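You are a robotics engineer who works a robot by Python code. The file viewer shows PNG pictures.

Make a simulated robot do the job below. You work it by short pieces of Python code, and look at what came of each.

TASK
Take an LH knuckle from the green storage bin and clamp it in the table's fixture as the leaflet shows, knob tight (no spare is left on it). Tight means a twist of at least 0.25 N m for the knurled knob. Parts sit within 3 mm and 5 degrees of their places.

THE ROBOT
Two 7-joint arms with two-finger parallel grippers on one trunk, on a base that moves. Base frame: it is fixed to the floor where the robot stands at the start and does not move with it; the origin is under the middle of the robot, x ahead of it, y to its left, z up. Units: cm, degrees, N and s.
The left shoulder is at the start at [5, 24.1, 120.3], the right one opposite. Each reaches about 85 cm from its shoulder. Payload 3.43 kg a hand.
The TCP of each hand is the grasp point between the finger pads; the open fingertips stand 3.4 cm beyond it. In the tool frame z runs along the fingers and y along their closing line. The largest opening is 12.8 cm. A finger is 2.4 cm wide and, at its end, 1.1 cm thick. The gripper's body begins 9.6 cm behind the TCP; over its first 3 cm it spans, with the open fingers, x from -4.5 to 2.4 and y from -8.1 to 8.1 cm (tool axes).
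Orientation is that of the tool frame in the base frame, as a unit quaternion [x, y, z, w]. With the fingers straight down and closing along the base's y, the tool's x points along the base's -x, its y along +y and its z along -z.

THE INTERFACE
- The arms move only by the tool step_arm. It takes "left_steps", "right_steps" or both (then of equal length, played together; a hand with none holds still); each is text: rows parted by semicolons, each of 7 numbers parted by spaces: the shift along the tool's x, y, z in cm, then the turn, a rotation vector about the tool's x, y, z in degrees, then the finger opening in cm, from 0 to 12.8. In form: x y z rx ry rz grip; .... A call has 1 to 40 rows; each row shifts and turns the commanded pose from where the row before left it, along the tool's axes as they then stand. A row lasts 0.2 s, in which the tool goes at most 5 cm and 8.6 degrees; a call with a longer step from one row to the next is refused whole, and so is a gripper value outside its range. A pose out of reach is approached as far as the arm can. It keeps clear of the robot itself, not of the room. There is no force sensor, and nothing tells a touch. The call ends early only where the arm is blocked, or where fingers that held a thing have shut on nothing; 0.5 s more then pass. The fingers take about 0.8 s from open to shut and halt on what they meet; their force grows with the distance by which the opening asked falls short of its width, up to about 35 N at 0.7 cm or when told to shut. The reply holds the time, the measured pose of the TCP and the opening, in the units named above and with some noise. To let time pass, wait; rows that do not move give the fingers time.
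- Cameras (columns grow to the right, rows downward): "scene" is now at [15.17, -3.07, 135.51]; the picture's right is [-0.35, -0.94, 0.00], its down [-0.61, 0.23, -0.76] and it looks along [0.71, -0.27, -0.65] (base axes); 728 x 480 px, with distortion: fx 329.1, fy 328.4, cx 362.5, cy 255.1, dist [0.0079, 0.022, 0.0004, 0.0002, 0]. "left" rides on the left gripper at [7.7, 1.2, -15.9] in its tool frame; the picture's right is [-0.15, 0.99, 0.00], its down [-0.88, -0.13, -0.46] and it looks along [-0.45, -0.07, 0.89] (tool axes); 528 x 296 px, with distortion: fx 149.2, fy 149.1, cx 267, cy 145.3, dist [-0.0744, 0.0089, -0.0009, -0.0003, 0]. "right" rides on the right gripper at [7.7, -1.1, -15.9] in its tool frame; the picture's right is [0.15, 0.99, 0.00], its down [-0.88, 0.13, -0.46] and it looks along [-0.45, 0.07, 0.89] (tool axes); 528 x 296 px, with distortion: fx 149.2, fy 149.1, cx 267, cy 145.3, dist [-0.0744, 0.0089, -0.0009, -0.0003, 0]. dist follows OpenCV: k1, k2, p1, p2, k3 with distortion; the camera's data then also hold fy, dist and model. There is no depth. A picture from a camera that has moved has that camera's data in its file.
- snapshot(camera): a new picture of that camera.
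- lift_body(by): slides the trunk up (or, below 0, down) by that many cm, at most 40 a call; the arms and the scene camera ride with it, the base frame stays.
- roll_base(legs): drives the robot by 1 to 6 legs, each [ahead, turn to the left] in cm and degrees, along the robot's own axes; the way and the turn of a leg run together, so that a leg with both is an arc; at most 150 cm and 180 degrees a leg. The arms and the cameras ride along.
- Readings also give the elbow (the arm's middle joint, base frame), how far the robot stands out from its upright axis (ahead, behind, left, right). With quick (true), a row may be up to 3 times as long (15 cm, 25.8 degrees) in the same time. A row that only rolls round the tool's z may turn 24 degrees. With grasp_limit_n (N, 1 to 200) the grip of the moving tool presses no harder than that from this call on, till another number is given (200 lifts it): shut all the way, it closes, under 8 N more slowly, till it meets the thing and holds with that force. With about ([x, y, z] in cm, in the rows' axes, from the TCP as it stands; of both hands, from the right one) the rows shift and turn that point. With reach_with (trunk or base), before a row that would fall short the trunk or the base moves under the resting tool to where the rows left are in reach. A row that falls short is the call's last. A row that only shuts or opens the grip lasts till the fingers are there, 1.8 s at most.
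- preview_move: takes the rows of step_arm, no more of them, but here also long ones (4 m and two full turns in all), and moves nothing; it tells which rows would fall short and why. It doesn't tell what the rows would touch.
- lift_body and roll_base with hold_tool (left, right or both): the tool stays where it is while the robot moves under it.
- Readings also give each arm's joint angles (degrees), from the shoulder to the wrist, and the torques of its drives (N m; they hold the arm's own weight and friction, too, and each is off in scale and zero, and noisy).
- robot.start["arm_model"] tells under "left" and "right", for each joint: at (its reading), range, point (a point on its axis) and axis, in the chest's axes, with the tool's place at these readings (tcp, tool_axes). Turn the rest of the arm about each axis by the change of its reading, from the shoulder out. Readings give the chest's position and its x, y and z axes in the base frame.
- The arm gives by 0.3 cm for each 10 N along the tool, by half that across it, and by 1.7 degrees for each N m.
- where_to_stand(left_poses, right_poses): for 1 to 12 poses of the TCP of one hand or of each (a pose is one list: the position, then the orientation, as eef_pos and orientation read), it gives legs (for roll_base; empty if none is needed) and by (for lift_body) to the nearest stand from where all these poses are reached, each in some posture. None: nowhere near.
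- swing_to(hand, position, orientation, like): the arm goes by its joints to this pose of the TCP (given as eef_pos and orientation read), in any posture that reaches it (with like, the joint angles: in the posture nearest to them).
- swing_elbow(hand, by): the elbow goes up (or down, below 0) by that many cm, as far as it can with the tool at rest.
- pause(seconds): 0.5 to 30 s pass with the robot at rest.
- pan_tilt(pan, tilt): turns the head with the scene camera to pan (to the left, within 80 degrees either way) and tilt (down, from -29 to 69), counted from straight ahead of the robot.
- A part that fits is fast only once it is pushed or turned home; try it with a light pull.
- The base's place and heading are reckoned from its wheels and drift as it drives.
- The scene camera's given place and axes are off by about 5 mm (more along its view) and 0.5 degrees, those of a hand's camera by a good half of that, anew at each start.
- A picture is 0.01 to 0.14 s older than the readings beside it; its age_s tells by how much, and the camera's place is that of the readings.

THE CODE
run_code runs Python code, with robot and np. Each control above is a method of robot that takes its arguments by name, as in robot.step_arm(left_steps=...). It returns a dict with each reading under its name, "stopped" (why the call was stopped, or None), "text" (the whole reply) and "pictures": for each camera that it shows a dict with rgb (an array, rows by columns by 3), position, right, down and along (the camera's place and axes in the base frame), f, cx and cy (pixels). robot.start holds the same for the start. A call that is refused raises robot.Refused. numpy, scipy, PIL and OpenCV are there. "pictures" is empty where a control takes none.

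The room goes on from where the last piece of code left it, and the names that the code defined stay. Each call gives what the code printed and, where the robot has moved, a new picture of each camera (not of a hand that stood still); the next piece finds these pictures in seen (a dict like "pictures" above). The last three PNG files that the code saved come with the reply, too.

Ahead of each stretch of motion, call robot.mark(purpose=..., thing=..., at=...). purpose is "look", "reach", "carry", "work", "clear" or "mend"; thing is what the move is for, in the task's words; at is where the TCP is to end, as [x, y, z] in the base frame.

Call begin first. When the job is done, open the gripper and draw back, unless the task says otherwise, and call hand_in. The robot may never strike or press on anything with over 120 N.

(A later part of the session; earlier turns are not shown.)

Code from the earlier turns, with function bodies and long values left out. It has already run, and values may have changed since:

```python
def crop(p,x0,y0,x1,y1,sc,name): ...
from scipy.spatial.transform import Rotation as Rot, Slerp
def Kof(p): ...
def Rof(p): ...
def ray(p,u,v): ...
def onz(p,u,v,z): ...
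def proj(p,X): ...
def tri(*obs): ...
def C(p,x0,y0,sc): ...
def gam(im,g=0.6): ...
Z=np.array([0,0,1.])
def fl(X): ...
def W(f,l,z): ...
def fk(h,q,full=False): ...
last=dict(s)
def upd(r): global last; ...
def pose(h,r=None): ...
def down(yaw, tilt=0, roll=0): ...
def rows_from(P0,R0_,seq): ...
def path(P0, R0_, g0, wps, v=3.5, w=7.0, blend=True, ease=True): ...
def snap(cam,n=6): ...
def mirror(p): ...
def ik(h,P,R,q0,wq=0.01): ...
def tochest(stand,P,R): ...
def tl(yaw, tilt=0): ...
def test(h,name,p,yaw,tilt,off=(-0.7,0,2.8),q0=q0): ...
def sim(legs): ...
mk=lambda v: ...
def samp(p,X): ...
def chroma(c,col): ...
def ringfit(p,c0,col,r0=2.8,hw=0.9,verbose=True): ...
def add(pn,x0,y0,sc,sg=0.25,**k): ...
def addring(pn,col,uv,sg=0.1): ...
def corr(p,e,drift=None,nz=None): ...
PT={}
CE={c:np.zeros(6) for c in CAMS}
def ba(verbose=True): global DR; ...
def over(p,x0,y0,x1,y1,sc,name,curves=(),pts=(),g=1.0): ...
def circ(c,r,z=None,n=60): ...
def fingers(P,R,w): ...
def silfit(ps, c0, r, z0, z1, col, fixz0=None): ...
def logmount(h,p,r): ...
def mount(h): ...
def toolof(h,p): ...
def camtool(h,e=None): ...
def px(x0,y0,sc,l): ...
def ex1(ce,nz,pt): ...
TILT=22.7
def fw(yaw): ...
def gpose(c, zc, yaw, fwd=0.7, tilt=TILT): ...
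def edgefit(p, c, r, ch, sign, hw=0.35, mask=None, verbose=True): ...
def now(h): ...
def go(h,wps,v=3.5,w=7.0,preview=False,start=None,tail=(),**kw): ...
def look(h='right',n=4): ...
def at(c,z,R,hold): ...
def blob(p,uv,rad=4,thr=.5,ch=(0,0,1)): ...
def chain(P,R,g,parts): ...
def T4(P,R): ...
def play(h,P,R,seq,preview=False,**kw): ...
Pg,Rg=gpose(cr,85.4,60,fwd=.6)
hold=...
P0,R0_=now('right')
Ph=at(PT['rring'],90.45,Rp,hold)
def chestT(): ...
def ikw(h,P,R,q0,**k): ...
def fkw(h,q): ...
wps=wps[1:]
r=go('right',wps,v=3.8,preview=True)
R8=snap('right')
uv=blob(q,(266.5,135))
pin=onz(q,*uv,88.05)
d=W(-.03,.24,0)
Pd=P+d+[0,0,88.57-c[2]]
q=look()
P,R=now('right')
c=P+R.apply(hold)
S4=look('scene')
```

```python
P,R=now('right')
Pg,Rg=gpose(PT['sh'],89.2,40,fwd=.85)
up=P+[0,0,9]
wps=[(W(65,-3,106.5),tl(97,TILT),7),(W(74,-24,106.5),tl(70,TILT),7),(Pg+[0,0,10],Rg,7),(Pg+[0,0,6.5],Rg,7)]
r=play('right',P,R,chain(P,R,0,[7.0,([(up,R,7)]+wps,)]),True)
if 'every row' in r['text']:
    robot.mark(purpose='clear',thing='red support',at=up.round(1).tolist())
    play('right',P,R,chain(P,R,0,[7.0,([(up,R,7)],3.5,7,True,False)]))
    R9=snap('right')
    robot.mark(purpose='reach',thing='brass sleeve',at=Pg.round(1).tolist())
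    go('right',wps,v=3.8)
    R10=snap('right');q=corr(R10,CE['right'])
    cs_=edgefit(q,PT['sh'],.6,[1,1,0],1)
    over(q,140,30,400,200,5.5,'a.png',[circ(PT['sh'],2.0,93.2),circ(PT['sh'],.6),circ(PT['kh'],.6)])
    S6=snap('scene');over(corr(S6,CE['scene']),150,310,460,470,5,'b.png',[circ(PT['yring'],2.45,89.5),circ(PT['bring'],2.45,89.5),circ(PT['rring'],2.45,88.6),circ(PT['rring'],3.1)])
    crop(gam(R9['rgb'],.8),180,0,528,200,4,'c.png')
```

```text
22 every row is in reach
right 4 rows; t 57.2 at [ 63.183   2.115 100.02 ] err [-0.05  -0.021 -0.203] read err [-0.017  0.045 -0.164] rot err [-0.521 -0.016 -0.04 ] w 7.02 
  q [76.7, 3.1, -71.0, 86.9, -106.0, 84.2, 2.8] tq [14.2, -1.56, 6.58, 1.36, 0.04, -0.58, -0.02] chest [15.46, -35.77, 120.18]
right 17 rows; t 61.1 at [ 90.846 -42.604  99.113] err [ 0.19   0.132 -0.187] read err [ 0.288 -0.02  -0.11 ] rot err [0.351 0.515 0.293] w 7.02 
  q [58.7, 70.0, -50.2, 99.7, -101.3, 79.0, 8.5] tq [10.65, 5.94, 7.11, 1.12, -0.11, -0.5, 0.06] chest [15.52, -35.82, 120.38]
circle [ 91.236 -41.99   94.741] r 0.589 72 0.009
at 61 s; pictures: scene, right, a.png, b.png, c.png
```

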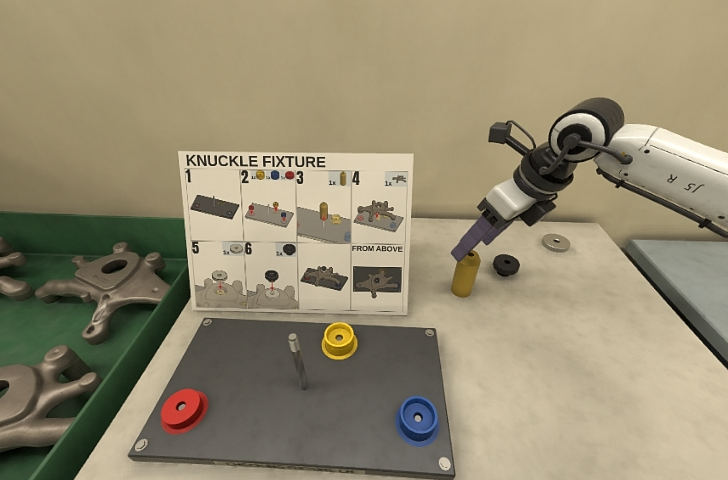

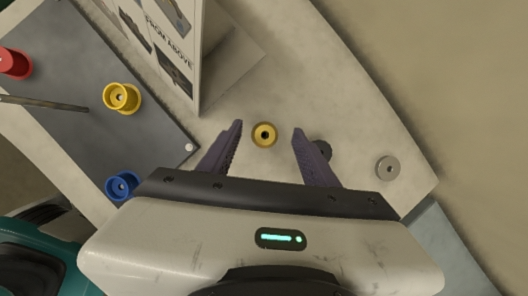

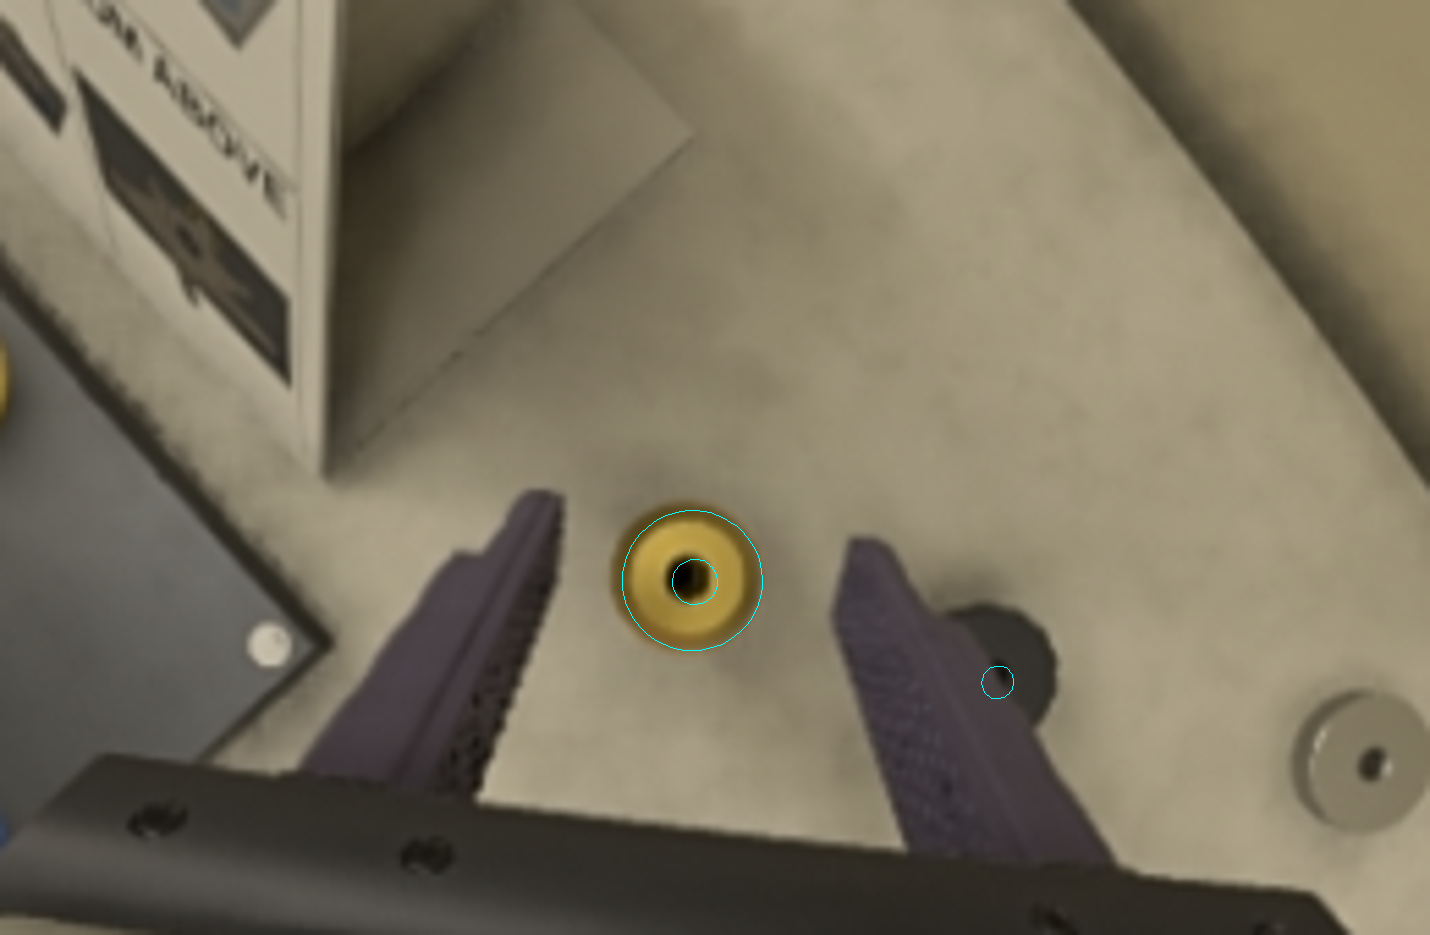

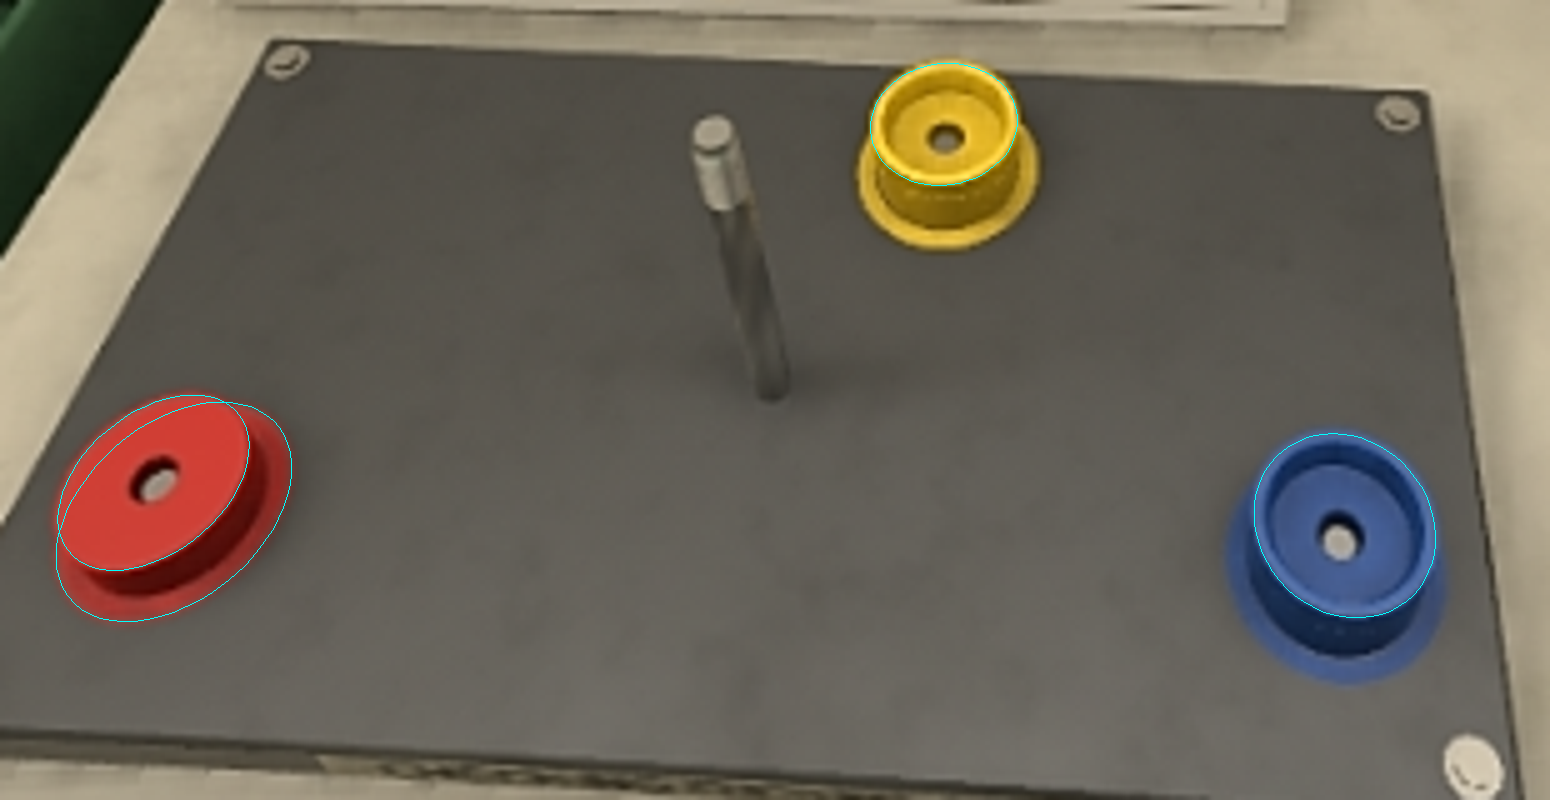

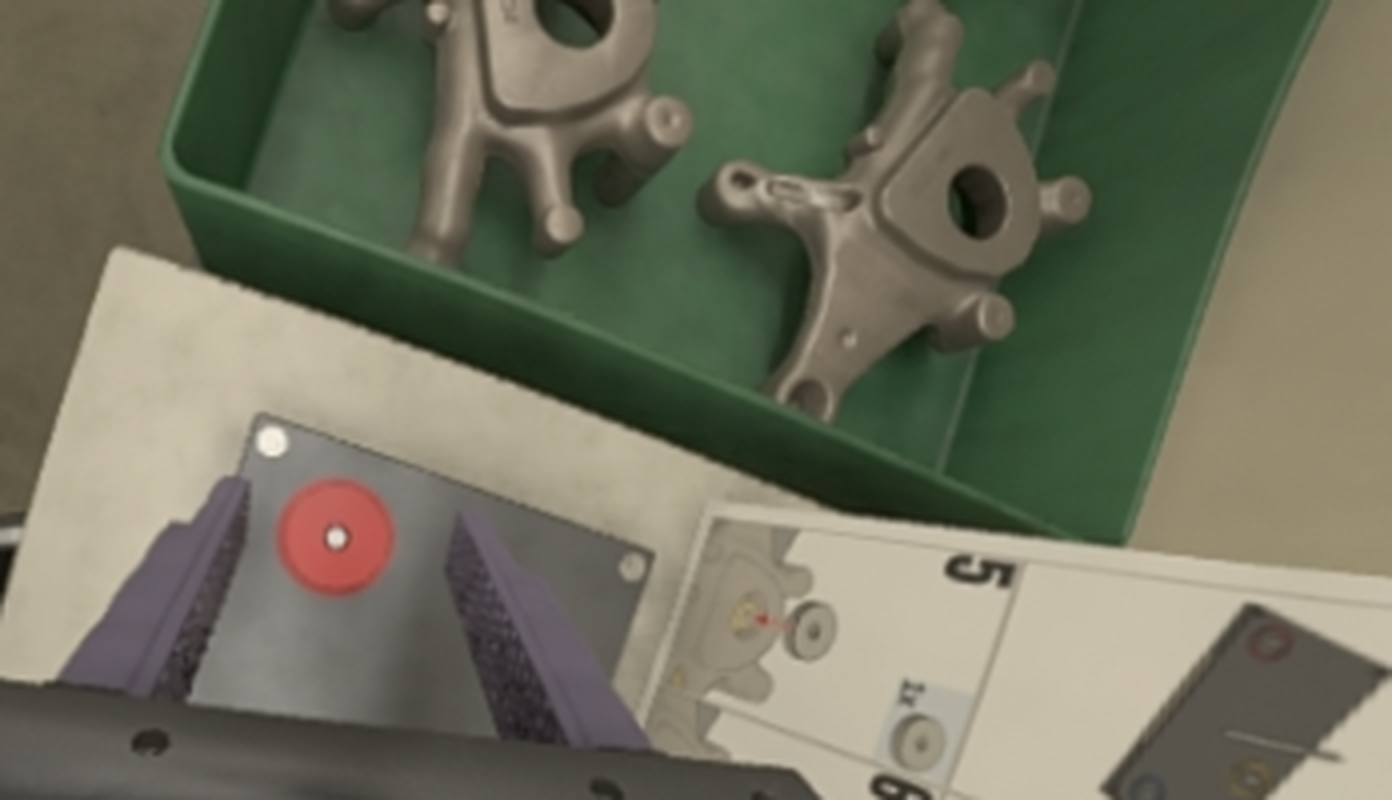

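```python
cs_=edgefit(q,[*cs_[:2],93.2],2.1,[.5,.5,-1],-1)
Pg,Rg=gpose(cs_,89.2,40,fwd=.85)
go('right',[(Pg,Rg,6.0)],v=2)
q=look();c=edgefit(q,cs_,2.1,[.5,.5,-1],-1)
if np.linalg.norm(c-cs_)<.25:
    go('right',[],tail=[0.0])
    q=look();c=edgefit(q,c,2.1,[.5,.5,-1],-1);ct=edgefit(q,[*c[:2],94.74],1.45,[1,1,0],-1,hw=.25);edgefit(q,ct,.6,[1,1,0],1,hw=.2)
    P,R=now('right');hold=R.inv().apply([*c[:2],85.0]-P);axis=R.inv().apply(Z);print('in tool',hold,axis)
over(q,220,95,320,175,10,'a.png',[circ(c,2.1),circ(c,.6,94.74),circ(c,.6,85)],g=.8)
P0,R0_=now('right');Rp=tl(95,TILT);Ph=at(PT['stud'],100.6,Rp,hold)
wps=[(P0+[0,0,7],Rg,0),(W(76,-24,Ph[2]+2),tl(78,TILT),0),(Ph+[0,0,1.5],Rp,0),(Ph,Rp,0)]
r=go('right',wps,v=3.5,preview=True)
```

```text
circle [ 91.128 -42.09   93.2  ] r 1.829 72 0.044
right 5 rows; t 62.4 at [ 90.635 -42.68   92.627] err [ 0.158 -0.043 -0.173] read err [ 0.154  0.103 -0.13 ] rot err [-0.259 -0.062 -0.197] w 6.11 
  q [51.6, 69.9, -53.1, 99.7, -106.0, 70.0, 9.8] tq [9.84, 6.92, 7.09, 1.19, -0.04, -0.55, 0.05] chest [15.52, -35.82, 120.38]
circle [ 91.26  -42.364  93.2  ] r 1.805 72 0.056
14 every row is in reach
at 62 s; pictures: scene, right, a.png
```

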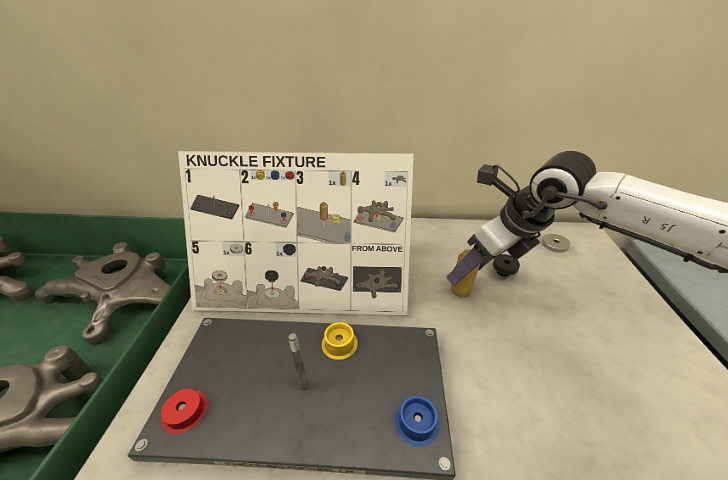

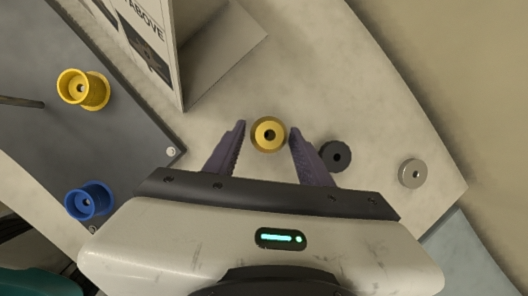

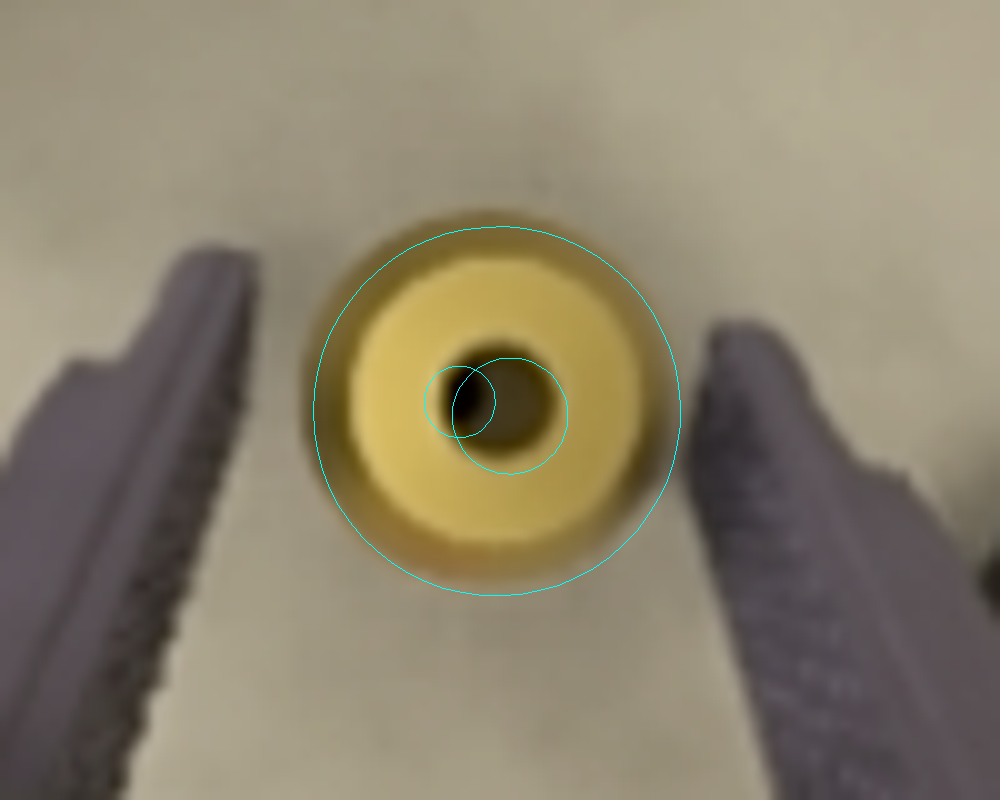

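```python
ct=edgefit(q,onz(q,269.2,134.4,94.74),1.5,[1,1,-1],-1,hw=.25);P,R=now('right');print(R.inv().apply(ct-P))
assert abs(R.inv().apply(ct-P)[1])<.3
go('right',[],tail=[0.0])
Rs=snap('right');q=corr(Rs,CE['right']);ct=edgefit(q,ct,1.5,[1,1,-1],-1,hw=.25);edgefit(q,ct,.6,[1,1,0],1,hw=.2)
P,R=now('right');hold=R.inv().apply([*ct[:2],85.0]-P);axis=R.inv().apply(Z);print('in tool',hold,axis)
over(q,220,95,320,175,10,'a.png',[circ(ct,2.1,93.2),circ(ct,.6,94.74),circ(ct,.6,85)],g=.8)
P0,R0_=now('right');Rp=Rot.from_euler('z',55,degrees=True)*R0_;Ph=at(PT['stud'],100.8,Rp,hold)
wps=[(P0+[0,0,7],R0_,0),(W(76,-24,Ph[2]+2),tl(78,TILT),0),(Ph+[0,0,1.5],Rp,0),(Ph,Rp,0)]
r=go('right',wps,v=3.5,preview=True)
```

```text
circle [ 91.258 -42.161  94.74 ] r 1.493 72 0.01
[ 1.56   0.009 -1.64 ]
right 1 rows; t 63.6 at [ 90.668 -42.618  92.691] err [0.033 0.061 0.064] read err [-0.056  0.169  0.043] rot err [ 0.248 -0.052  0.02 ] w 4.19 
  q [51.5, 70.0, -53.0, 100.0, -106.0, 69.8, 9.9] tq [10.46, 5.93, 6.92, 0.99, -0.17, -0.41, -0.01] chest [15.53, -35.82, 120.38]
circle [ 91.34 -42.16  94.74] r 1.5 72 0.008
circle [ 91.346 -42.164  94.74 ] r 0.602 72 0.005
in tool [-2.231  0.067  7.404] [ 0.387  0.001 -0.922]
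15 every row is in reach
at 64 s; pictures: scene, right, a.png
```

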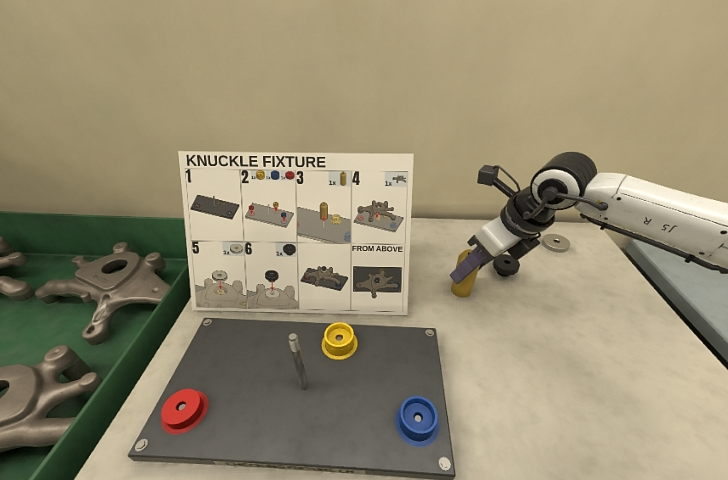

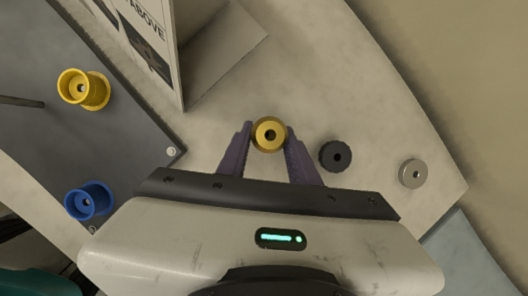

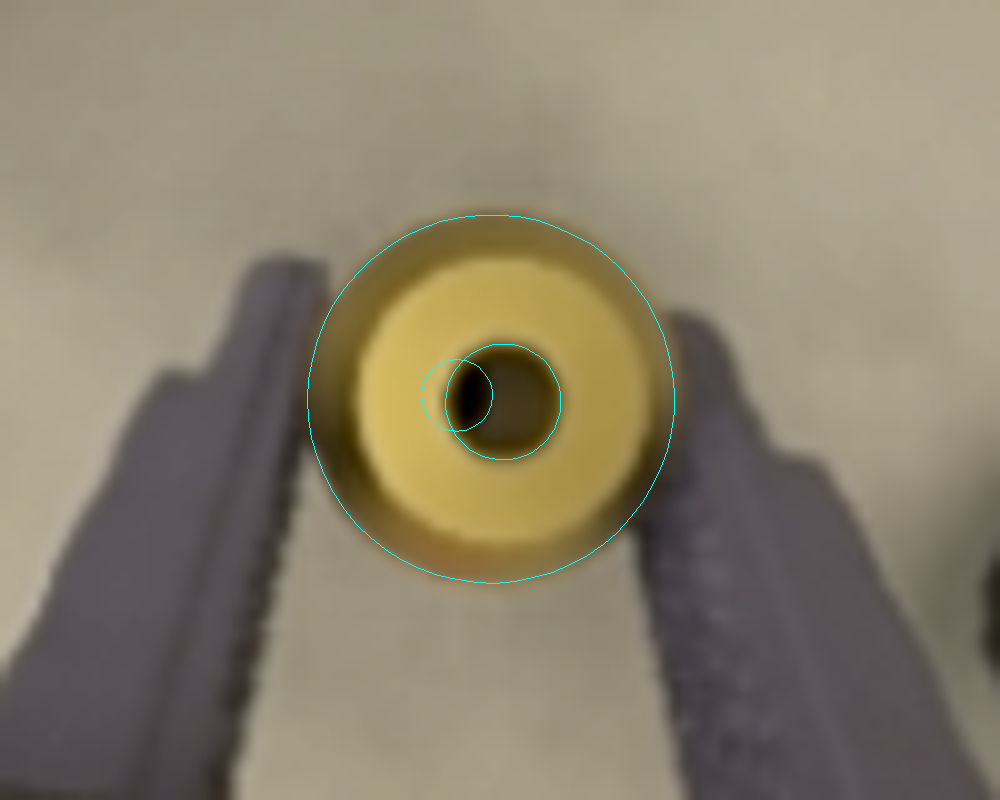

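```python
Pv=Ph-4.5*fw(110)+[0,0,.6]
wps=[(P0+[0,0,7],R0_,0),(W(77,-27,Ph[2]+1),tl(78,TILT),0),(Pv,Rp,0)]
robot.mark(purpose='carry',thing='brass sleeve',at=at(PT['stud'],86.9,Rp,hold).round(1).tolist())
go('right',wps,v=3.5)
R11=snap('right');q=corr(R11,CE['right']);P,R=now('right');c=P+R.apply(hold);ct=P+R.apply(hold+9.74*axis);print(fl(c),fl(ct))
edgefit(q,ct,1.5,[1,1,-1],-1,hw=.25)
over(q,200,50,340,175,8,'a.png',[circ(ct,1.5),circ(c,.6),circ(PT['stud'],.5),circ(PT['rpin'],.5),circ(PT['sFL'],.75),circ(PT['sBL'],.75)],g=.8)
S7=snap('scene');S4=corr(S7,CE['scene']);over(S4,250,250,400,400,7,'b.png',[circ(c,2.1),circ(ct,1.5),circ(PT['stud'],.5)],g=.8)
uv=blob(q,proj(q,PT['stud'])[0],rad=4.5);pin=onz(q,*uv,99.74);d=pin-c;d[2]=0;print(uv,fl(pin),fl(d))
```

```text
right 13 rows; t 66.6 at [ 69.04  -19.116 109.029] err [-0.295 -0.168 -0.062] read err [-0.351 -0.19   0.069] rot err [-0.393 -0.111  0.094] w 4.2 
  q [77.4, 37.7, -53.4, 115.6, -88.3, 97.8, 3.5] tq [15.68, 1.06, 9.77, 0.21, -0.06, -1.61, 0.02] chest [15.61, -35.73, 120.08]
[ 69.063 -18.355 101.333] [ 69.044 -18.289 111.073]
circle [ 69.043 -18.284 111.073] r 1.503 71 0.009
[262.588 106.792] [ 67.623 -13.757  99.74 ] [-1.44   4.598  0.   ]
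at 67 s; pictures: scene, right, a.png, b.png
```

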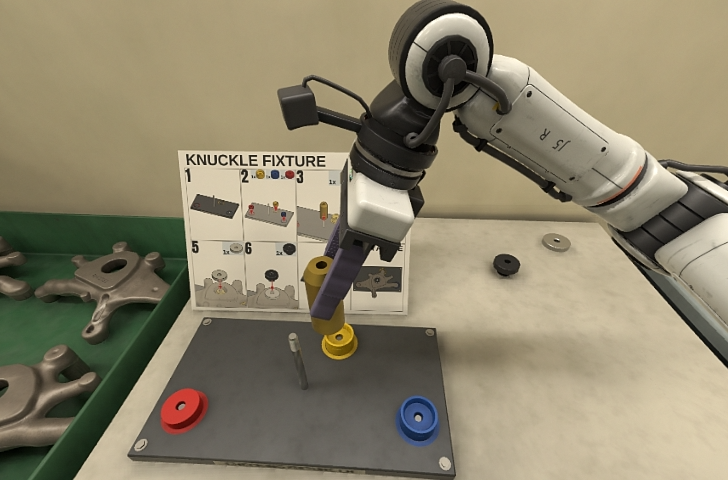

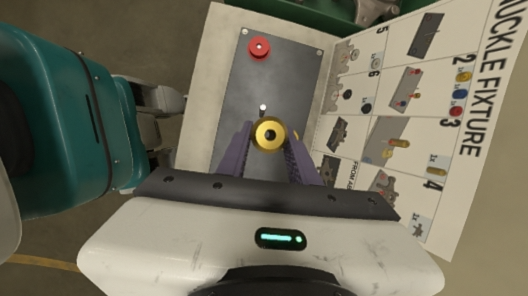

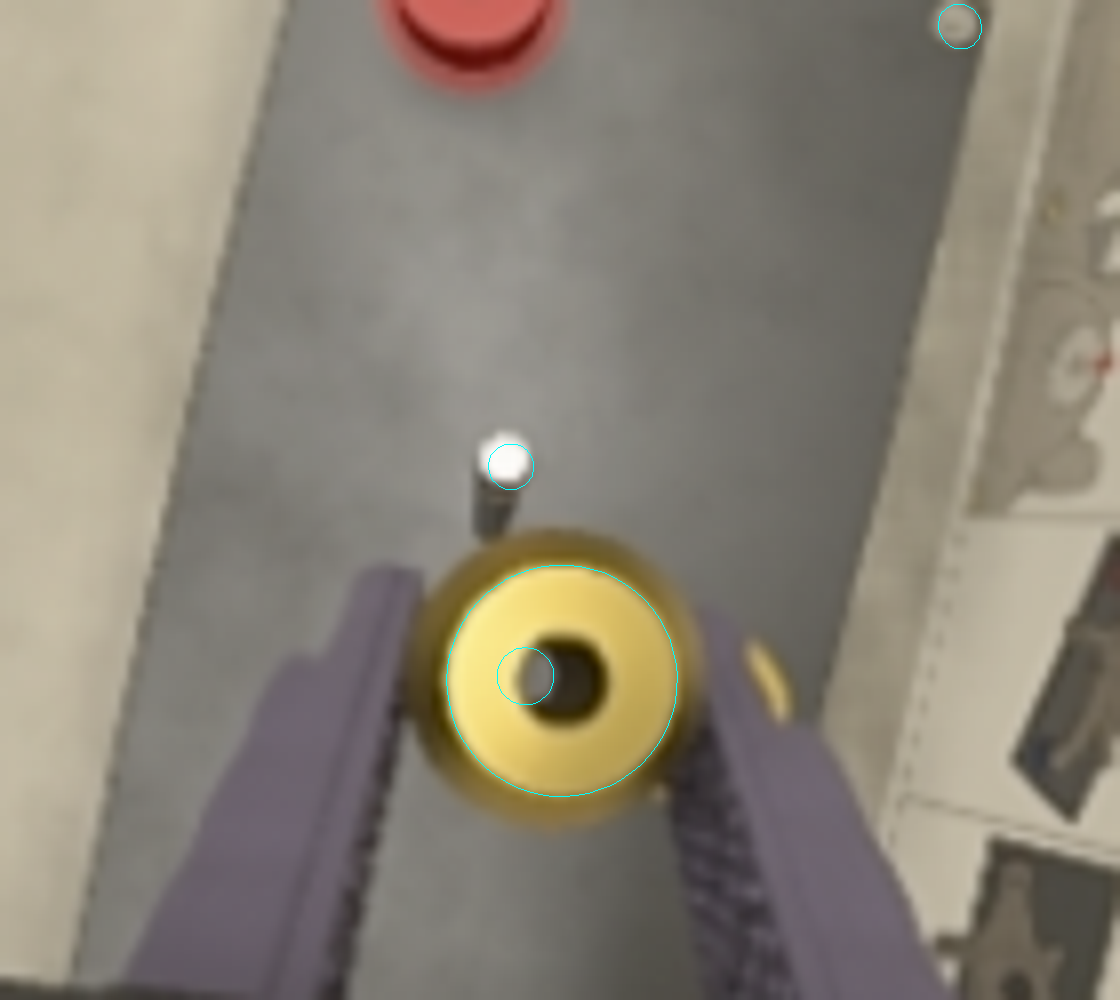

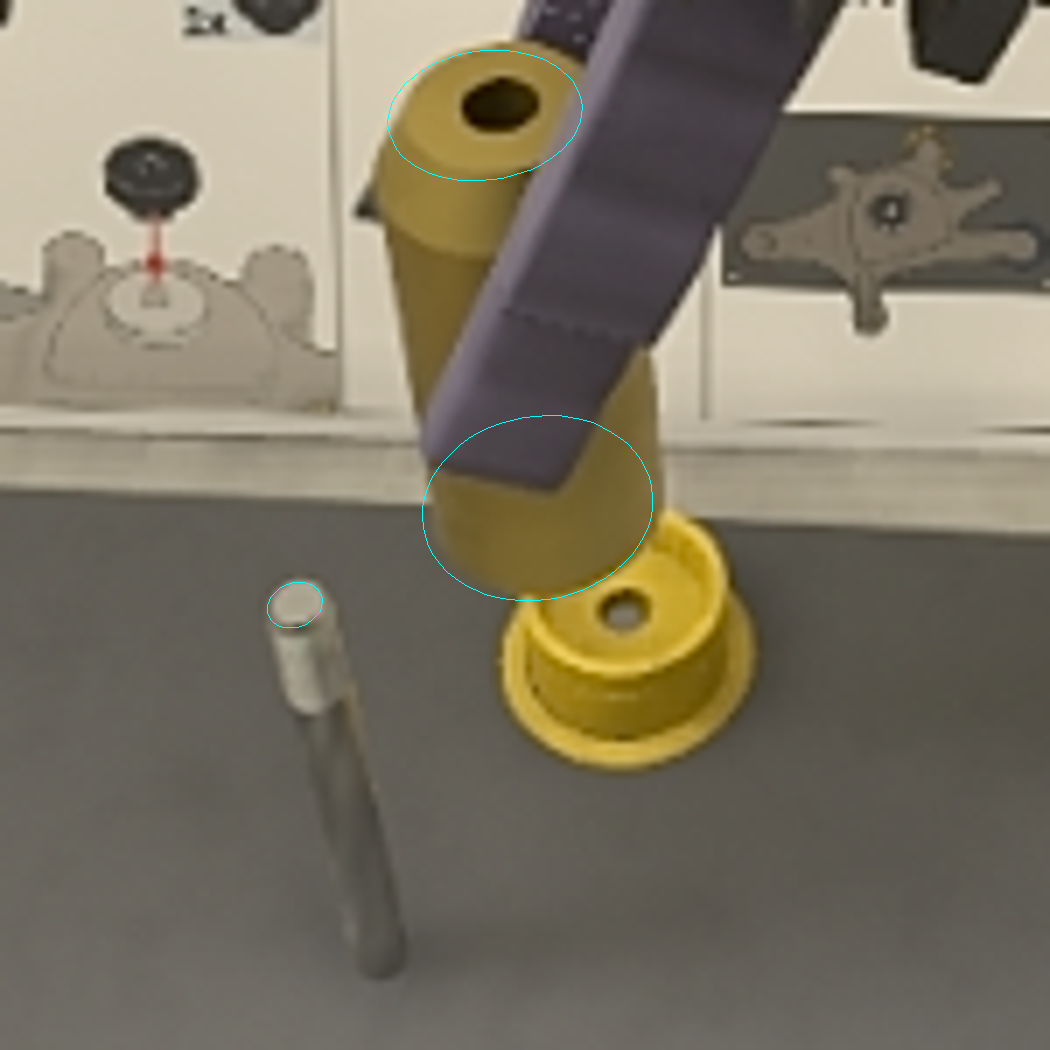

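```python
studR=pin.copy()
P1=at(studR,100.35,Rp,hold)
go('right',[(P1+[0,0,.5],Rp,0),(P1,Rp,0)],v=1.8)
def showsl():
    global q,P,R,c,ct
    q=look(n=8);P,R=now('right');c=P+R.apply(hold);ct=P+R.apply(hold+9.74*axis);print(fl(c),fl(ct))
    edgefit(q,ct,1.5,[1,1,-1],-1,hw=.25)
    for n in('sFL','sBL'):
        print(n,fl(onz(q,*blob(q,proj(q,PT[n])[0],rad=3.8),PT[n][2])-PT[n]))
    over(q,250,118,285,150,25,'a.png',[circ(ct,1.5),circ(c,.6),circ(studR,.5)],g=.8)
    S4=look('scene');over(S4,250,270,370,400,8,'b.png',[circ(PT['stud'],2.1,c[2]),circ(PT['stud'],1.5,ct[2]),circ(PT['stud'],.6,ct[2]),circ(PT['stud'],.5,86.9)],g=.8)
showsl()
q11=corr(R11,CE['right'])
for n in('sFL','sBL'): print(n,fl(onz(q11,*blob(q11,proj(q11,PT[n])[0],rad=3.8),PT[n][2])-PT[n]))
```

```text
right 4 rows; t 68.6 at [ 67.694 -14.587 107.994] err [ 0.08  -0.016 -0.046] read err [ 0.084  0.082 -0.051] rot err [0.278 0.115 0.165] w 4.18 
  q [77.9, 30.2, -57.1, 112.4, -92.9, 95.6, 6.9] tq [16.95, -0.41, 9.57, 0.32, -0.14, -1.46, 0.09] chest [15.62, -35.71, 120.08]
[ 67.686 -13.736 100.308] [ 67.705 -13.783 110.048]
circle [ 67.703 -13.776 110.048] r 1.504 72 0.009
sFL [-0.265  0.084  0.   ]
sBL [-0.268  0.203  0.   ]
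sFL [-0.194  0.156  0.   ]
sBL [-0.191  0.147  0.   ]
at 69 s; pictures: scene, right, a.png, b.png
```

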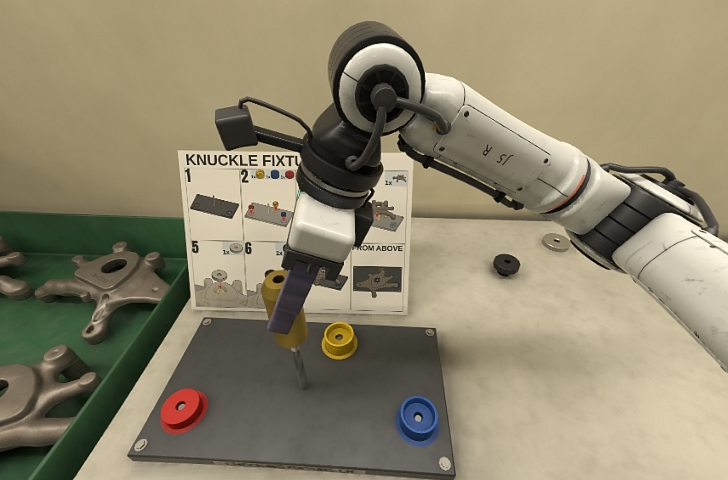

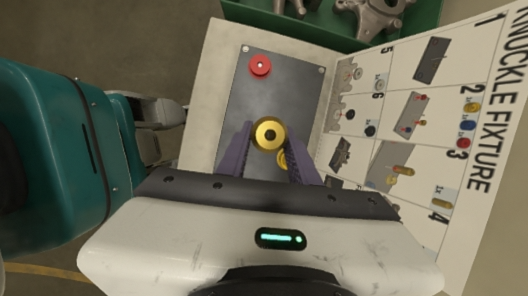

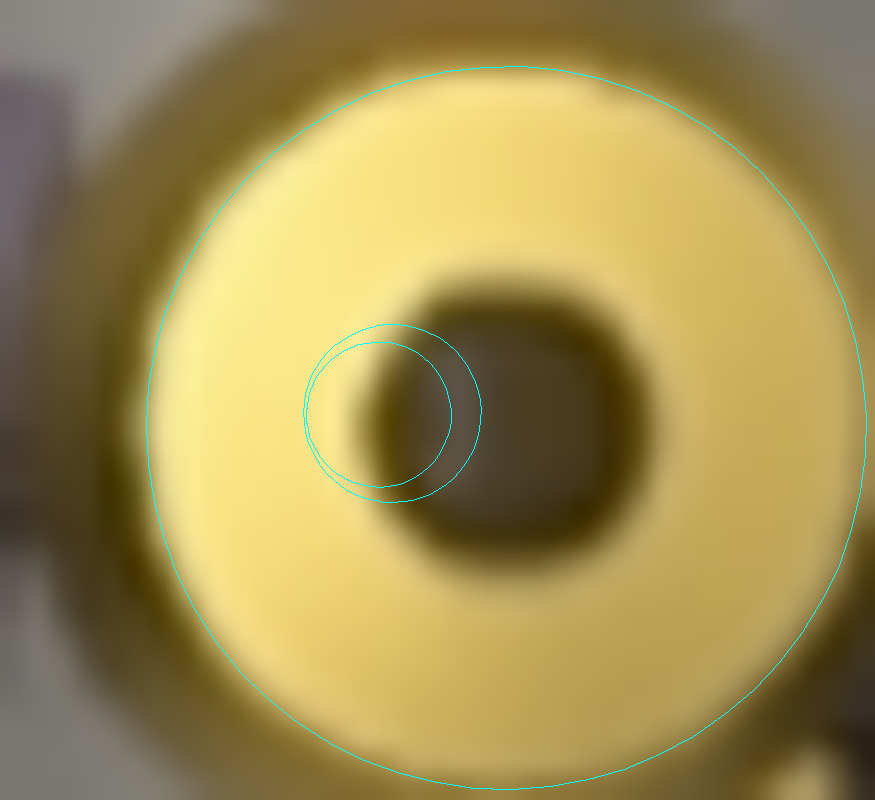

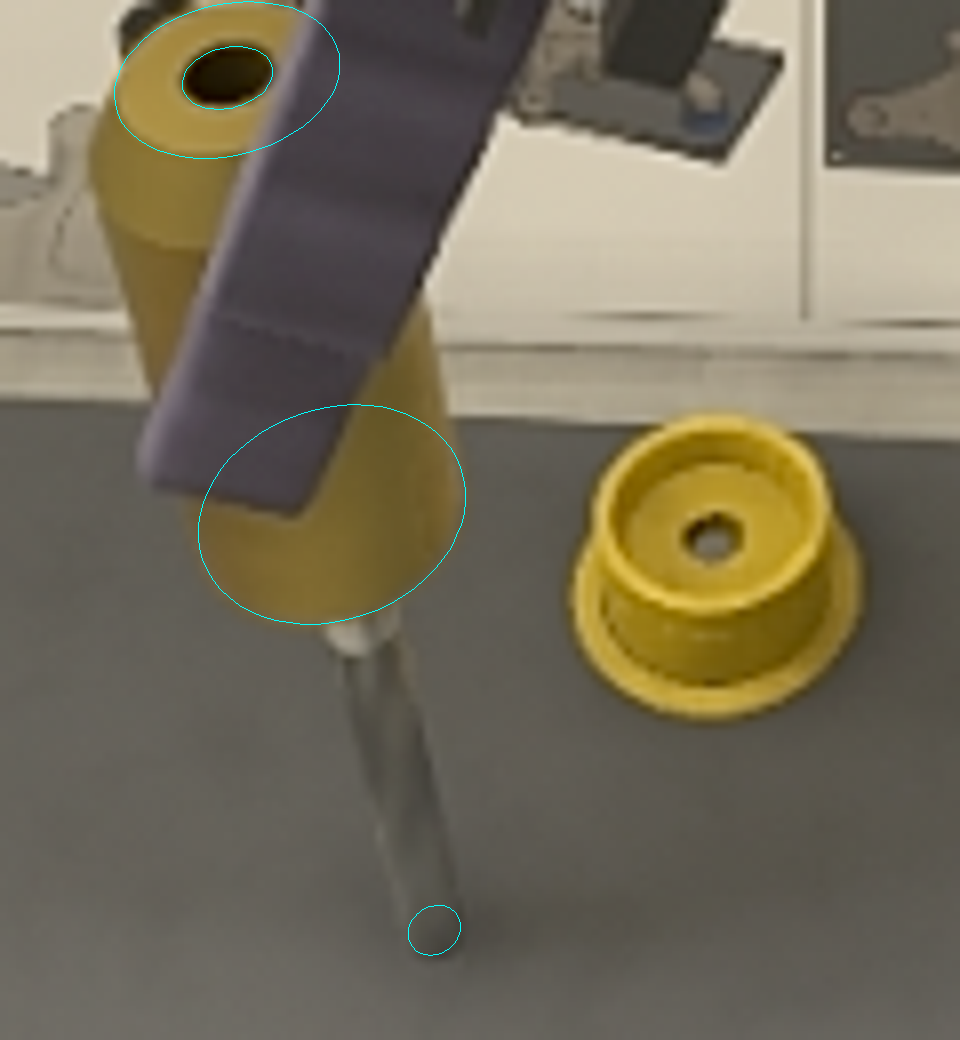

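```python
d=W(-.09,-.05,0)
play('right',P,R,[(P+d+[0,0,-z],R,0) for z in(.15,.5,.9,1.3,1.7)])
showsl()
```

```text
right 5 rows; t 70.0 at [ 67.673 -14.507 106.295] err [0.069 0.13  0.   ] read err [0.024 0.078 0.106] rot err [-0.019 -0.011 -0.064] w 4.18 
  q [75.9, 31.0, -58.2, 113.4, -94.6, 94.2, 6.4] tq [16.48, -0.66, 9.85, 0.41, -0.16, -1.64, -0.03] chest [15.61, -35.72, 120.08]
[ 67.667 -13.658  98.608] [ 67.685 -13.702 108.348]
circle [ 67.683 -13.693 108.348] r 1.504 72 0.009
sFL [-0.163  0.221  0.   ]
sBL [-0.213  0.219  0.   ]
at 70 s; pictures: scene, right, a.png, b.png
```

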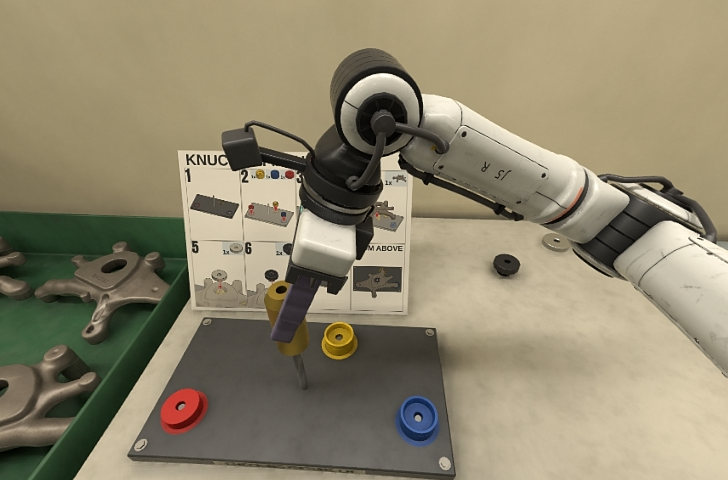

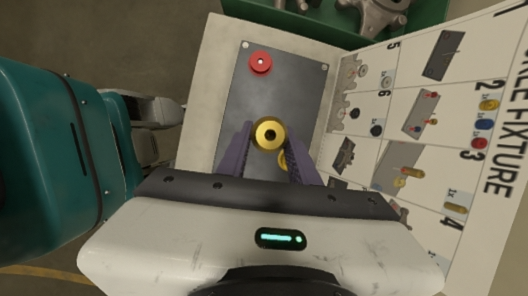

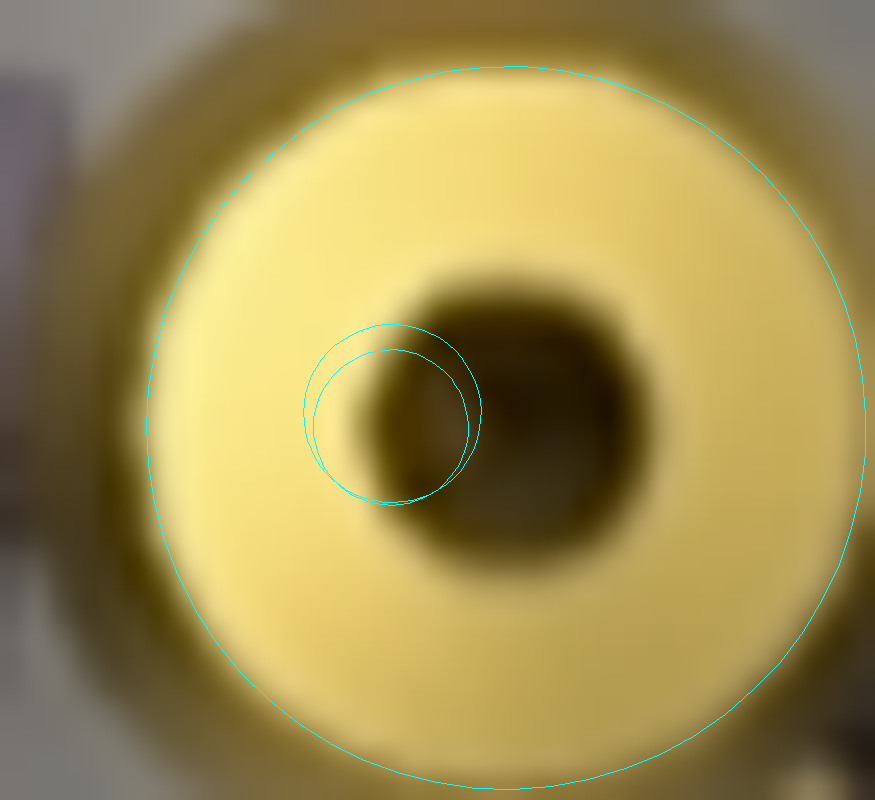

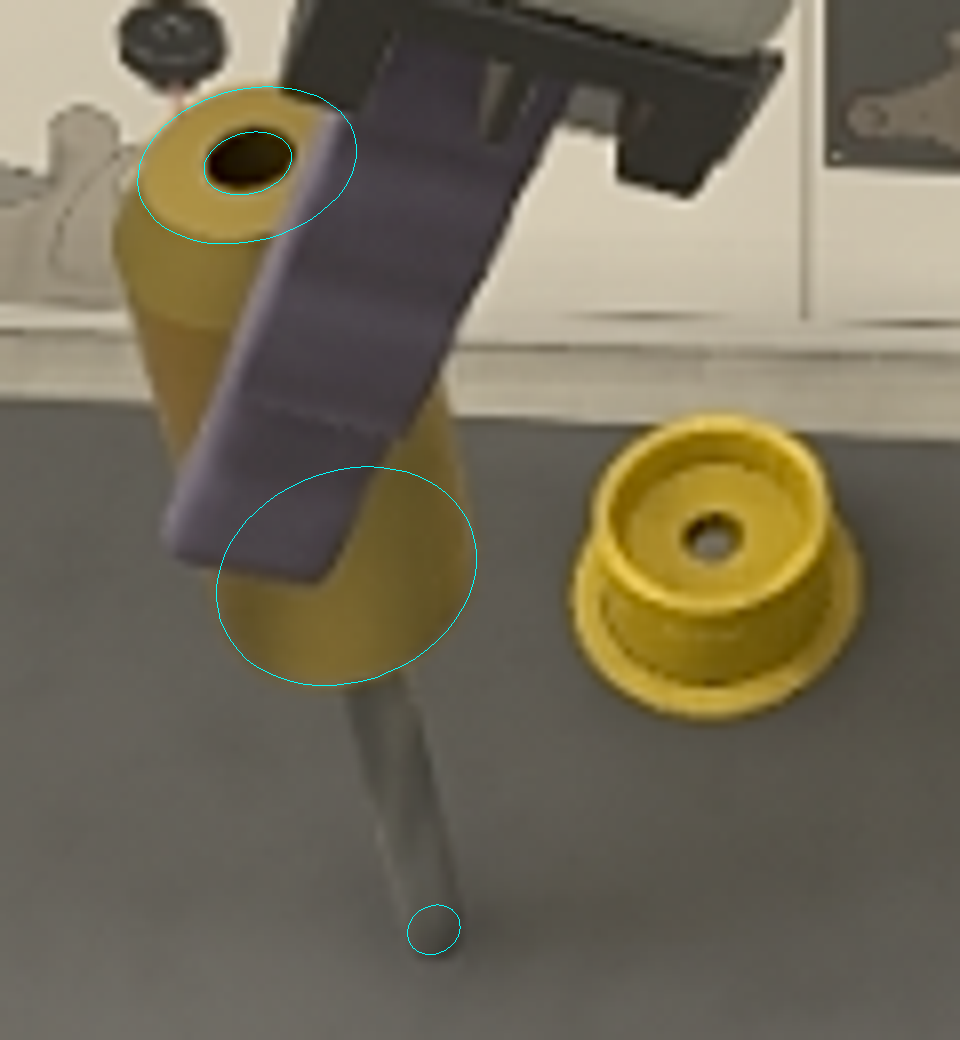

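```python
Pd=P+[0,0,86.93-c[2]]
go('right',[(Pd+[0,0,.6],R,0)],v=1.4,tail=[([(Pd,R,0)],.6)])
q=look(n=4);P,R=now('right');c=P+R.apply(hold);ct=P+R.apply(hold+9.74*axis);print(fl(c),fl(ct))
edgefit(q,ct,1.5,[1,1,-1],-1,hw=.25)
over(q,220,95,320,175,10,'a.png',[circ(ct,1.5)],g=.8)
S4=look('scene');over(S4,250,300,370,420,8,'b.png',[circ(PT['stud'],2.1,86.9),circ(PT['stud'],1.5,96.64)],g=.8)
```

```text
right 10 rows; t 72.3 at [ 67.69  -14.514  94.696] err [ 0.017 -0.008  0.079] read err [-0.119  0.027  0.163] rot err [-0.08  -0.006  0.005] w 4.18 
  q [63.0, 34.3, -66.0, 115.0, -108.1, 82.9, 2.1] tq [15.94, 0.32, 10.27, 2.93, -0.25, -1.79, 0.03] chest [15.6, -35.73, 120.08]
[ 67.685 -13.677  87.008] [ 67.702 -13.707  96.748]
circle [ 67.699 -13.69   96.748] r 1.507 66 0.01
at 72 s; pictures: scene, right, a.png, b.png
```

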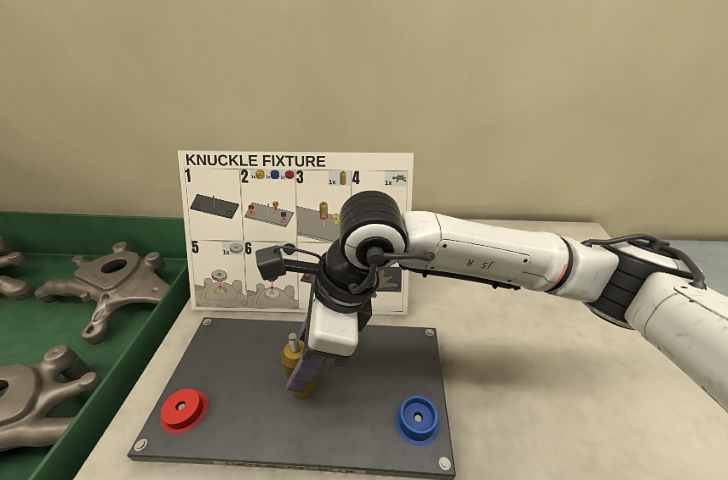

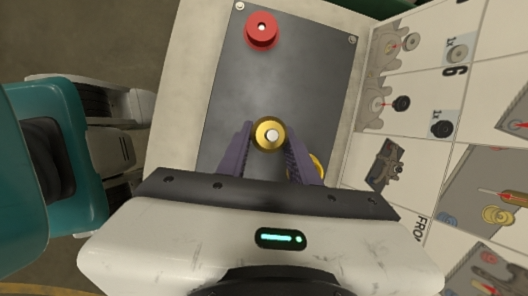

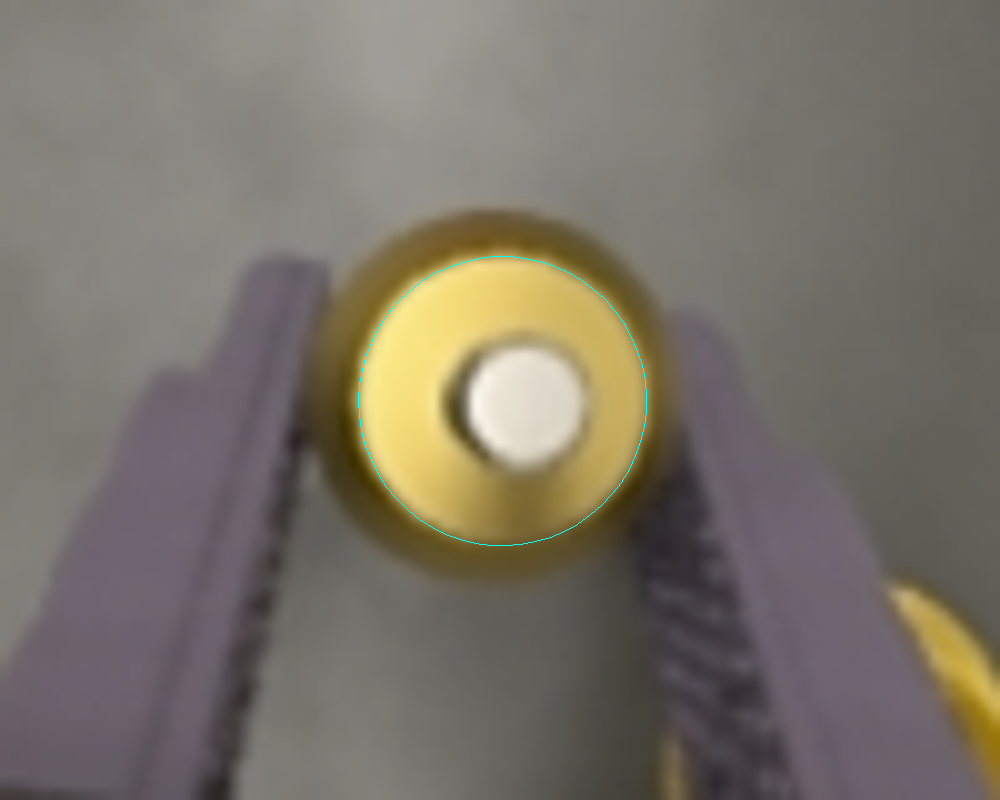

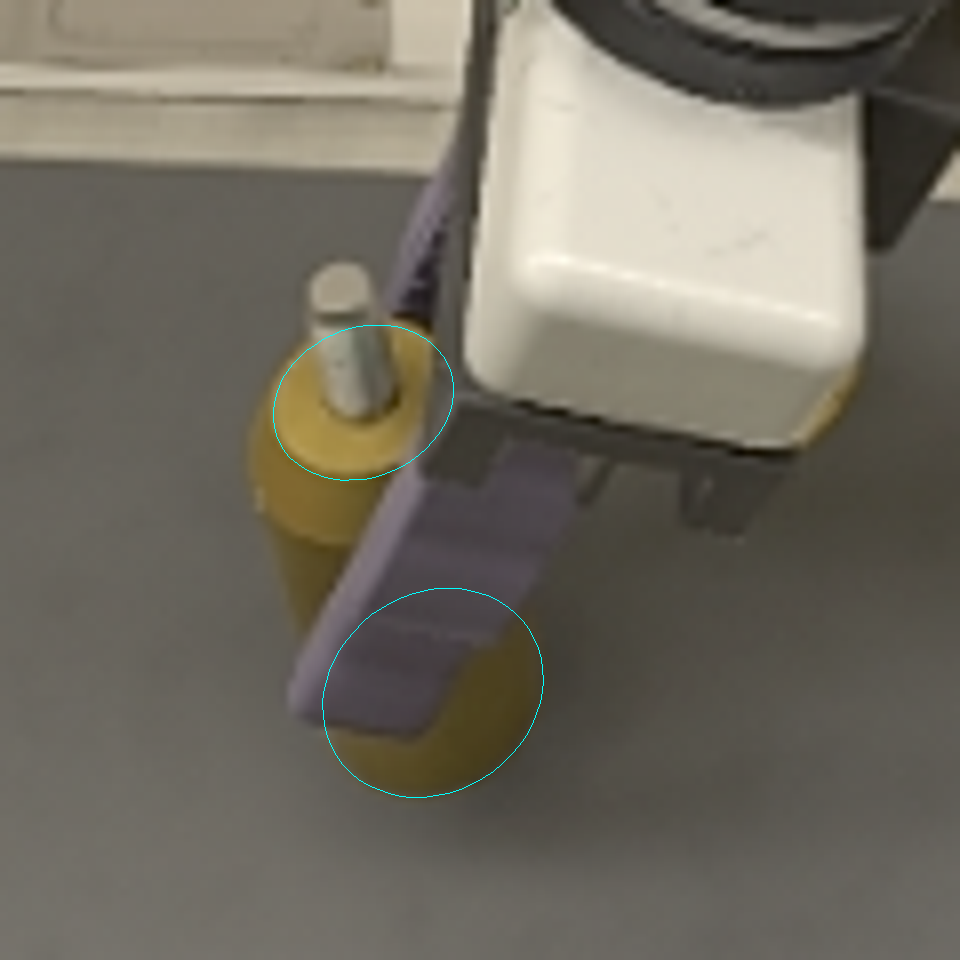

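```python
P,R=now('right')
Pk=W(90,-52,102)
parts=[([(P+[0,0,-.15],R,0)],1),6.8,([(P-5*fw(95)+[0,0,5],R,7.5),(W(76,-36,102),tl(55,TILT),8),(Pk,tl(15,TILT),8.5)],3.8)]
r=play('right',P,R,chain(P,R,0,parts),True)
if 'every row' in r['text']:
    robot.mark(purpose='clear',thing='brass sleeve',at=Pk.round(1).tolist())
    play('right',P,R,chain(P,R,0,parts))
    S8=snap('scene')
    robot.mark(purpose='look',thing='LH knuckle',at=Pk.round(1).tolist())
    r=upd(robot.pan_tilt(pan=12,tilt=55))
    S9=snap('scene');q=corr(S9,CE['scene'])
    over(q,0,0,728,480,2,'a.png',[circ(PT['stud'],2.1,86.9),circ(PT['stud'],1.5,96.64),circ(PT['rring'],3.1),circ(PT['bring'],3.1)],g=.8)
```

```text
17 every row is in reach
right 17 rows; t 77.2 at [ 89.923 -51.846 102.092] err [-0.077  0.154  0.092] read err [-0.12   0.051  0.   ] rot err [ 0.288 -0.187 -0.003] w 8.38 
  q [56.3, 83.1, -46.8, 105.6, -102.1, 80.0, 29.4] tq [8.56, 5.92, 7.26, 0.12, -0.21, -0.36, 0.02] chest [15.56, -35.71, 120.08]
at 79 s; pictures: scene, right, a.png
```

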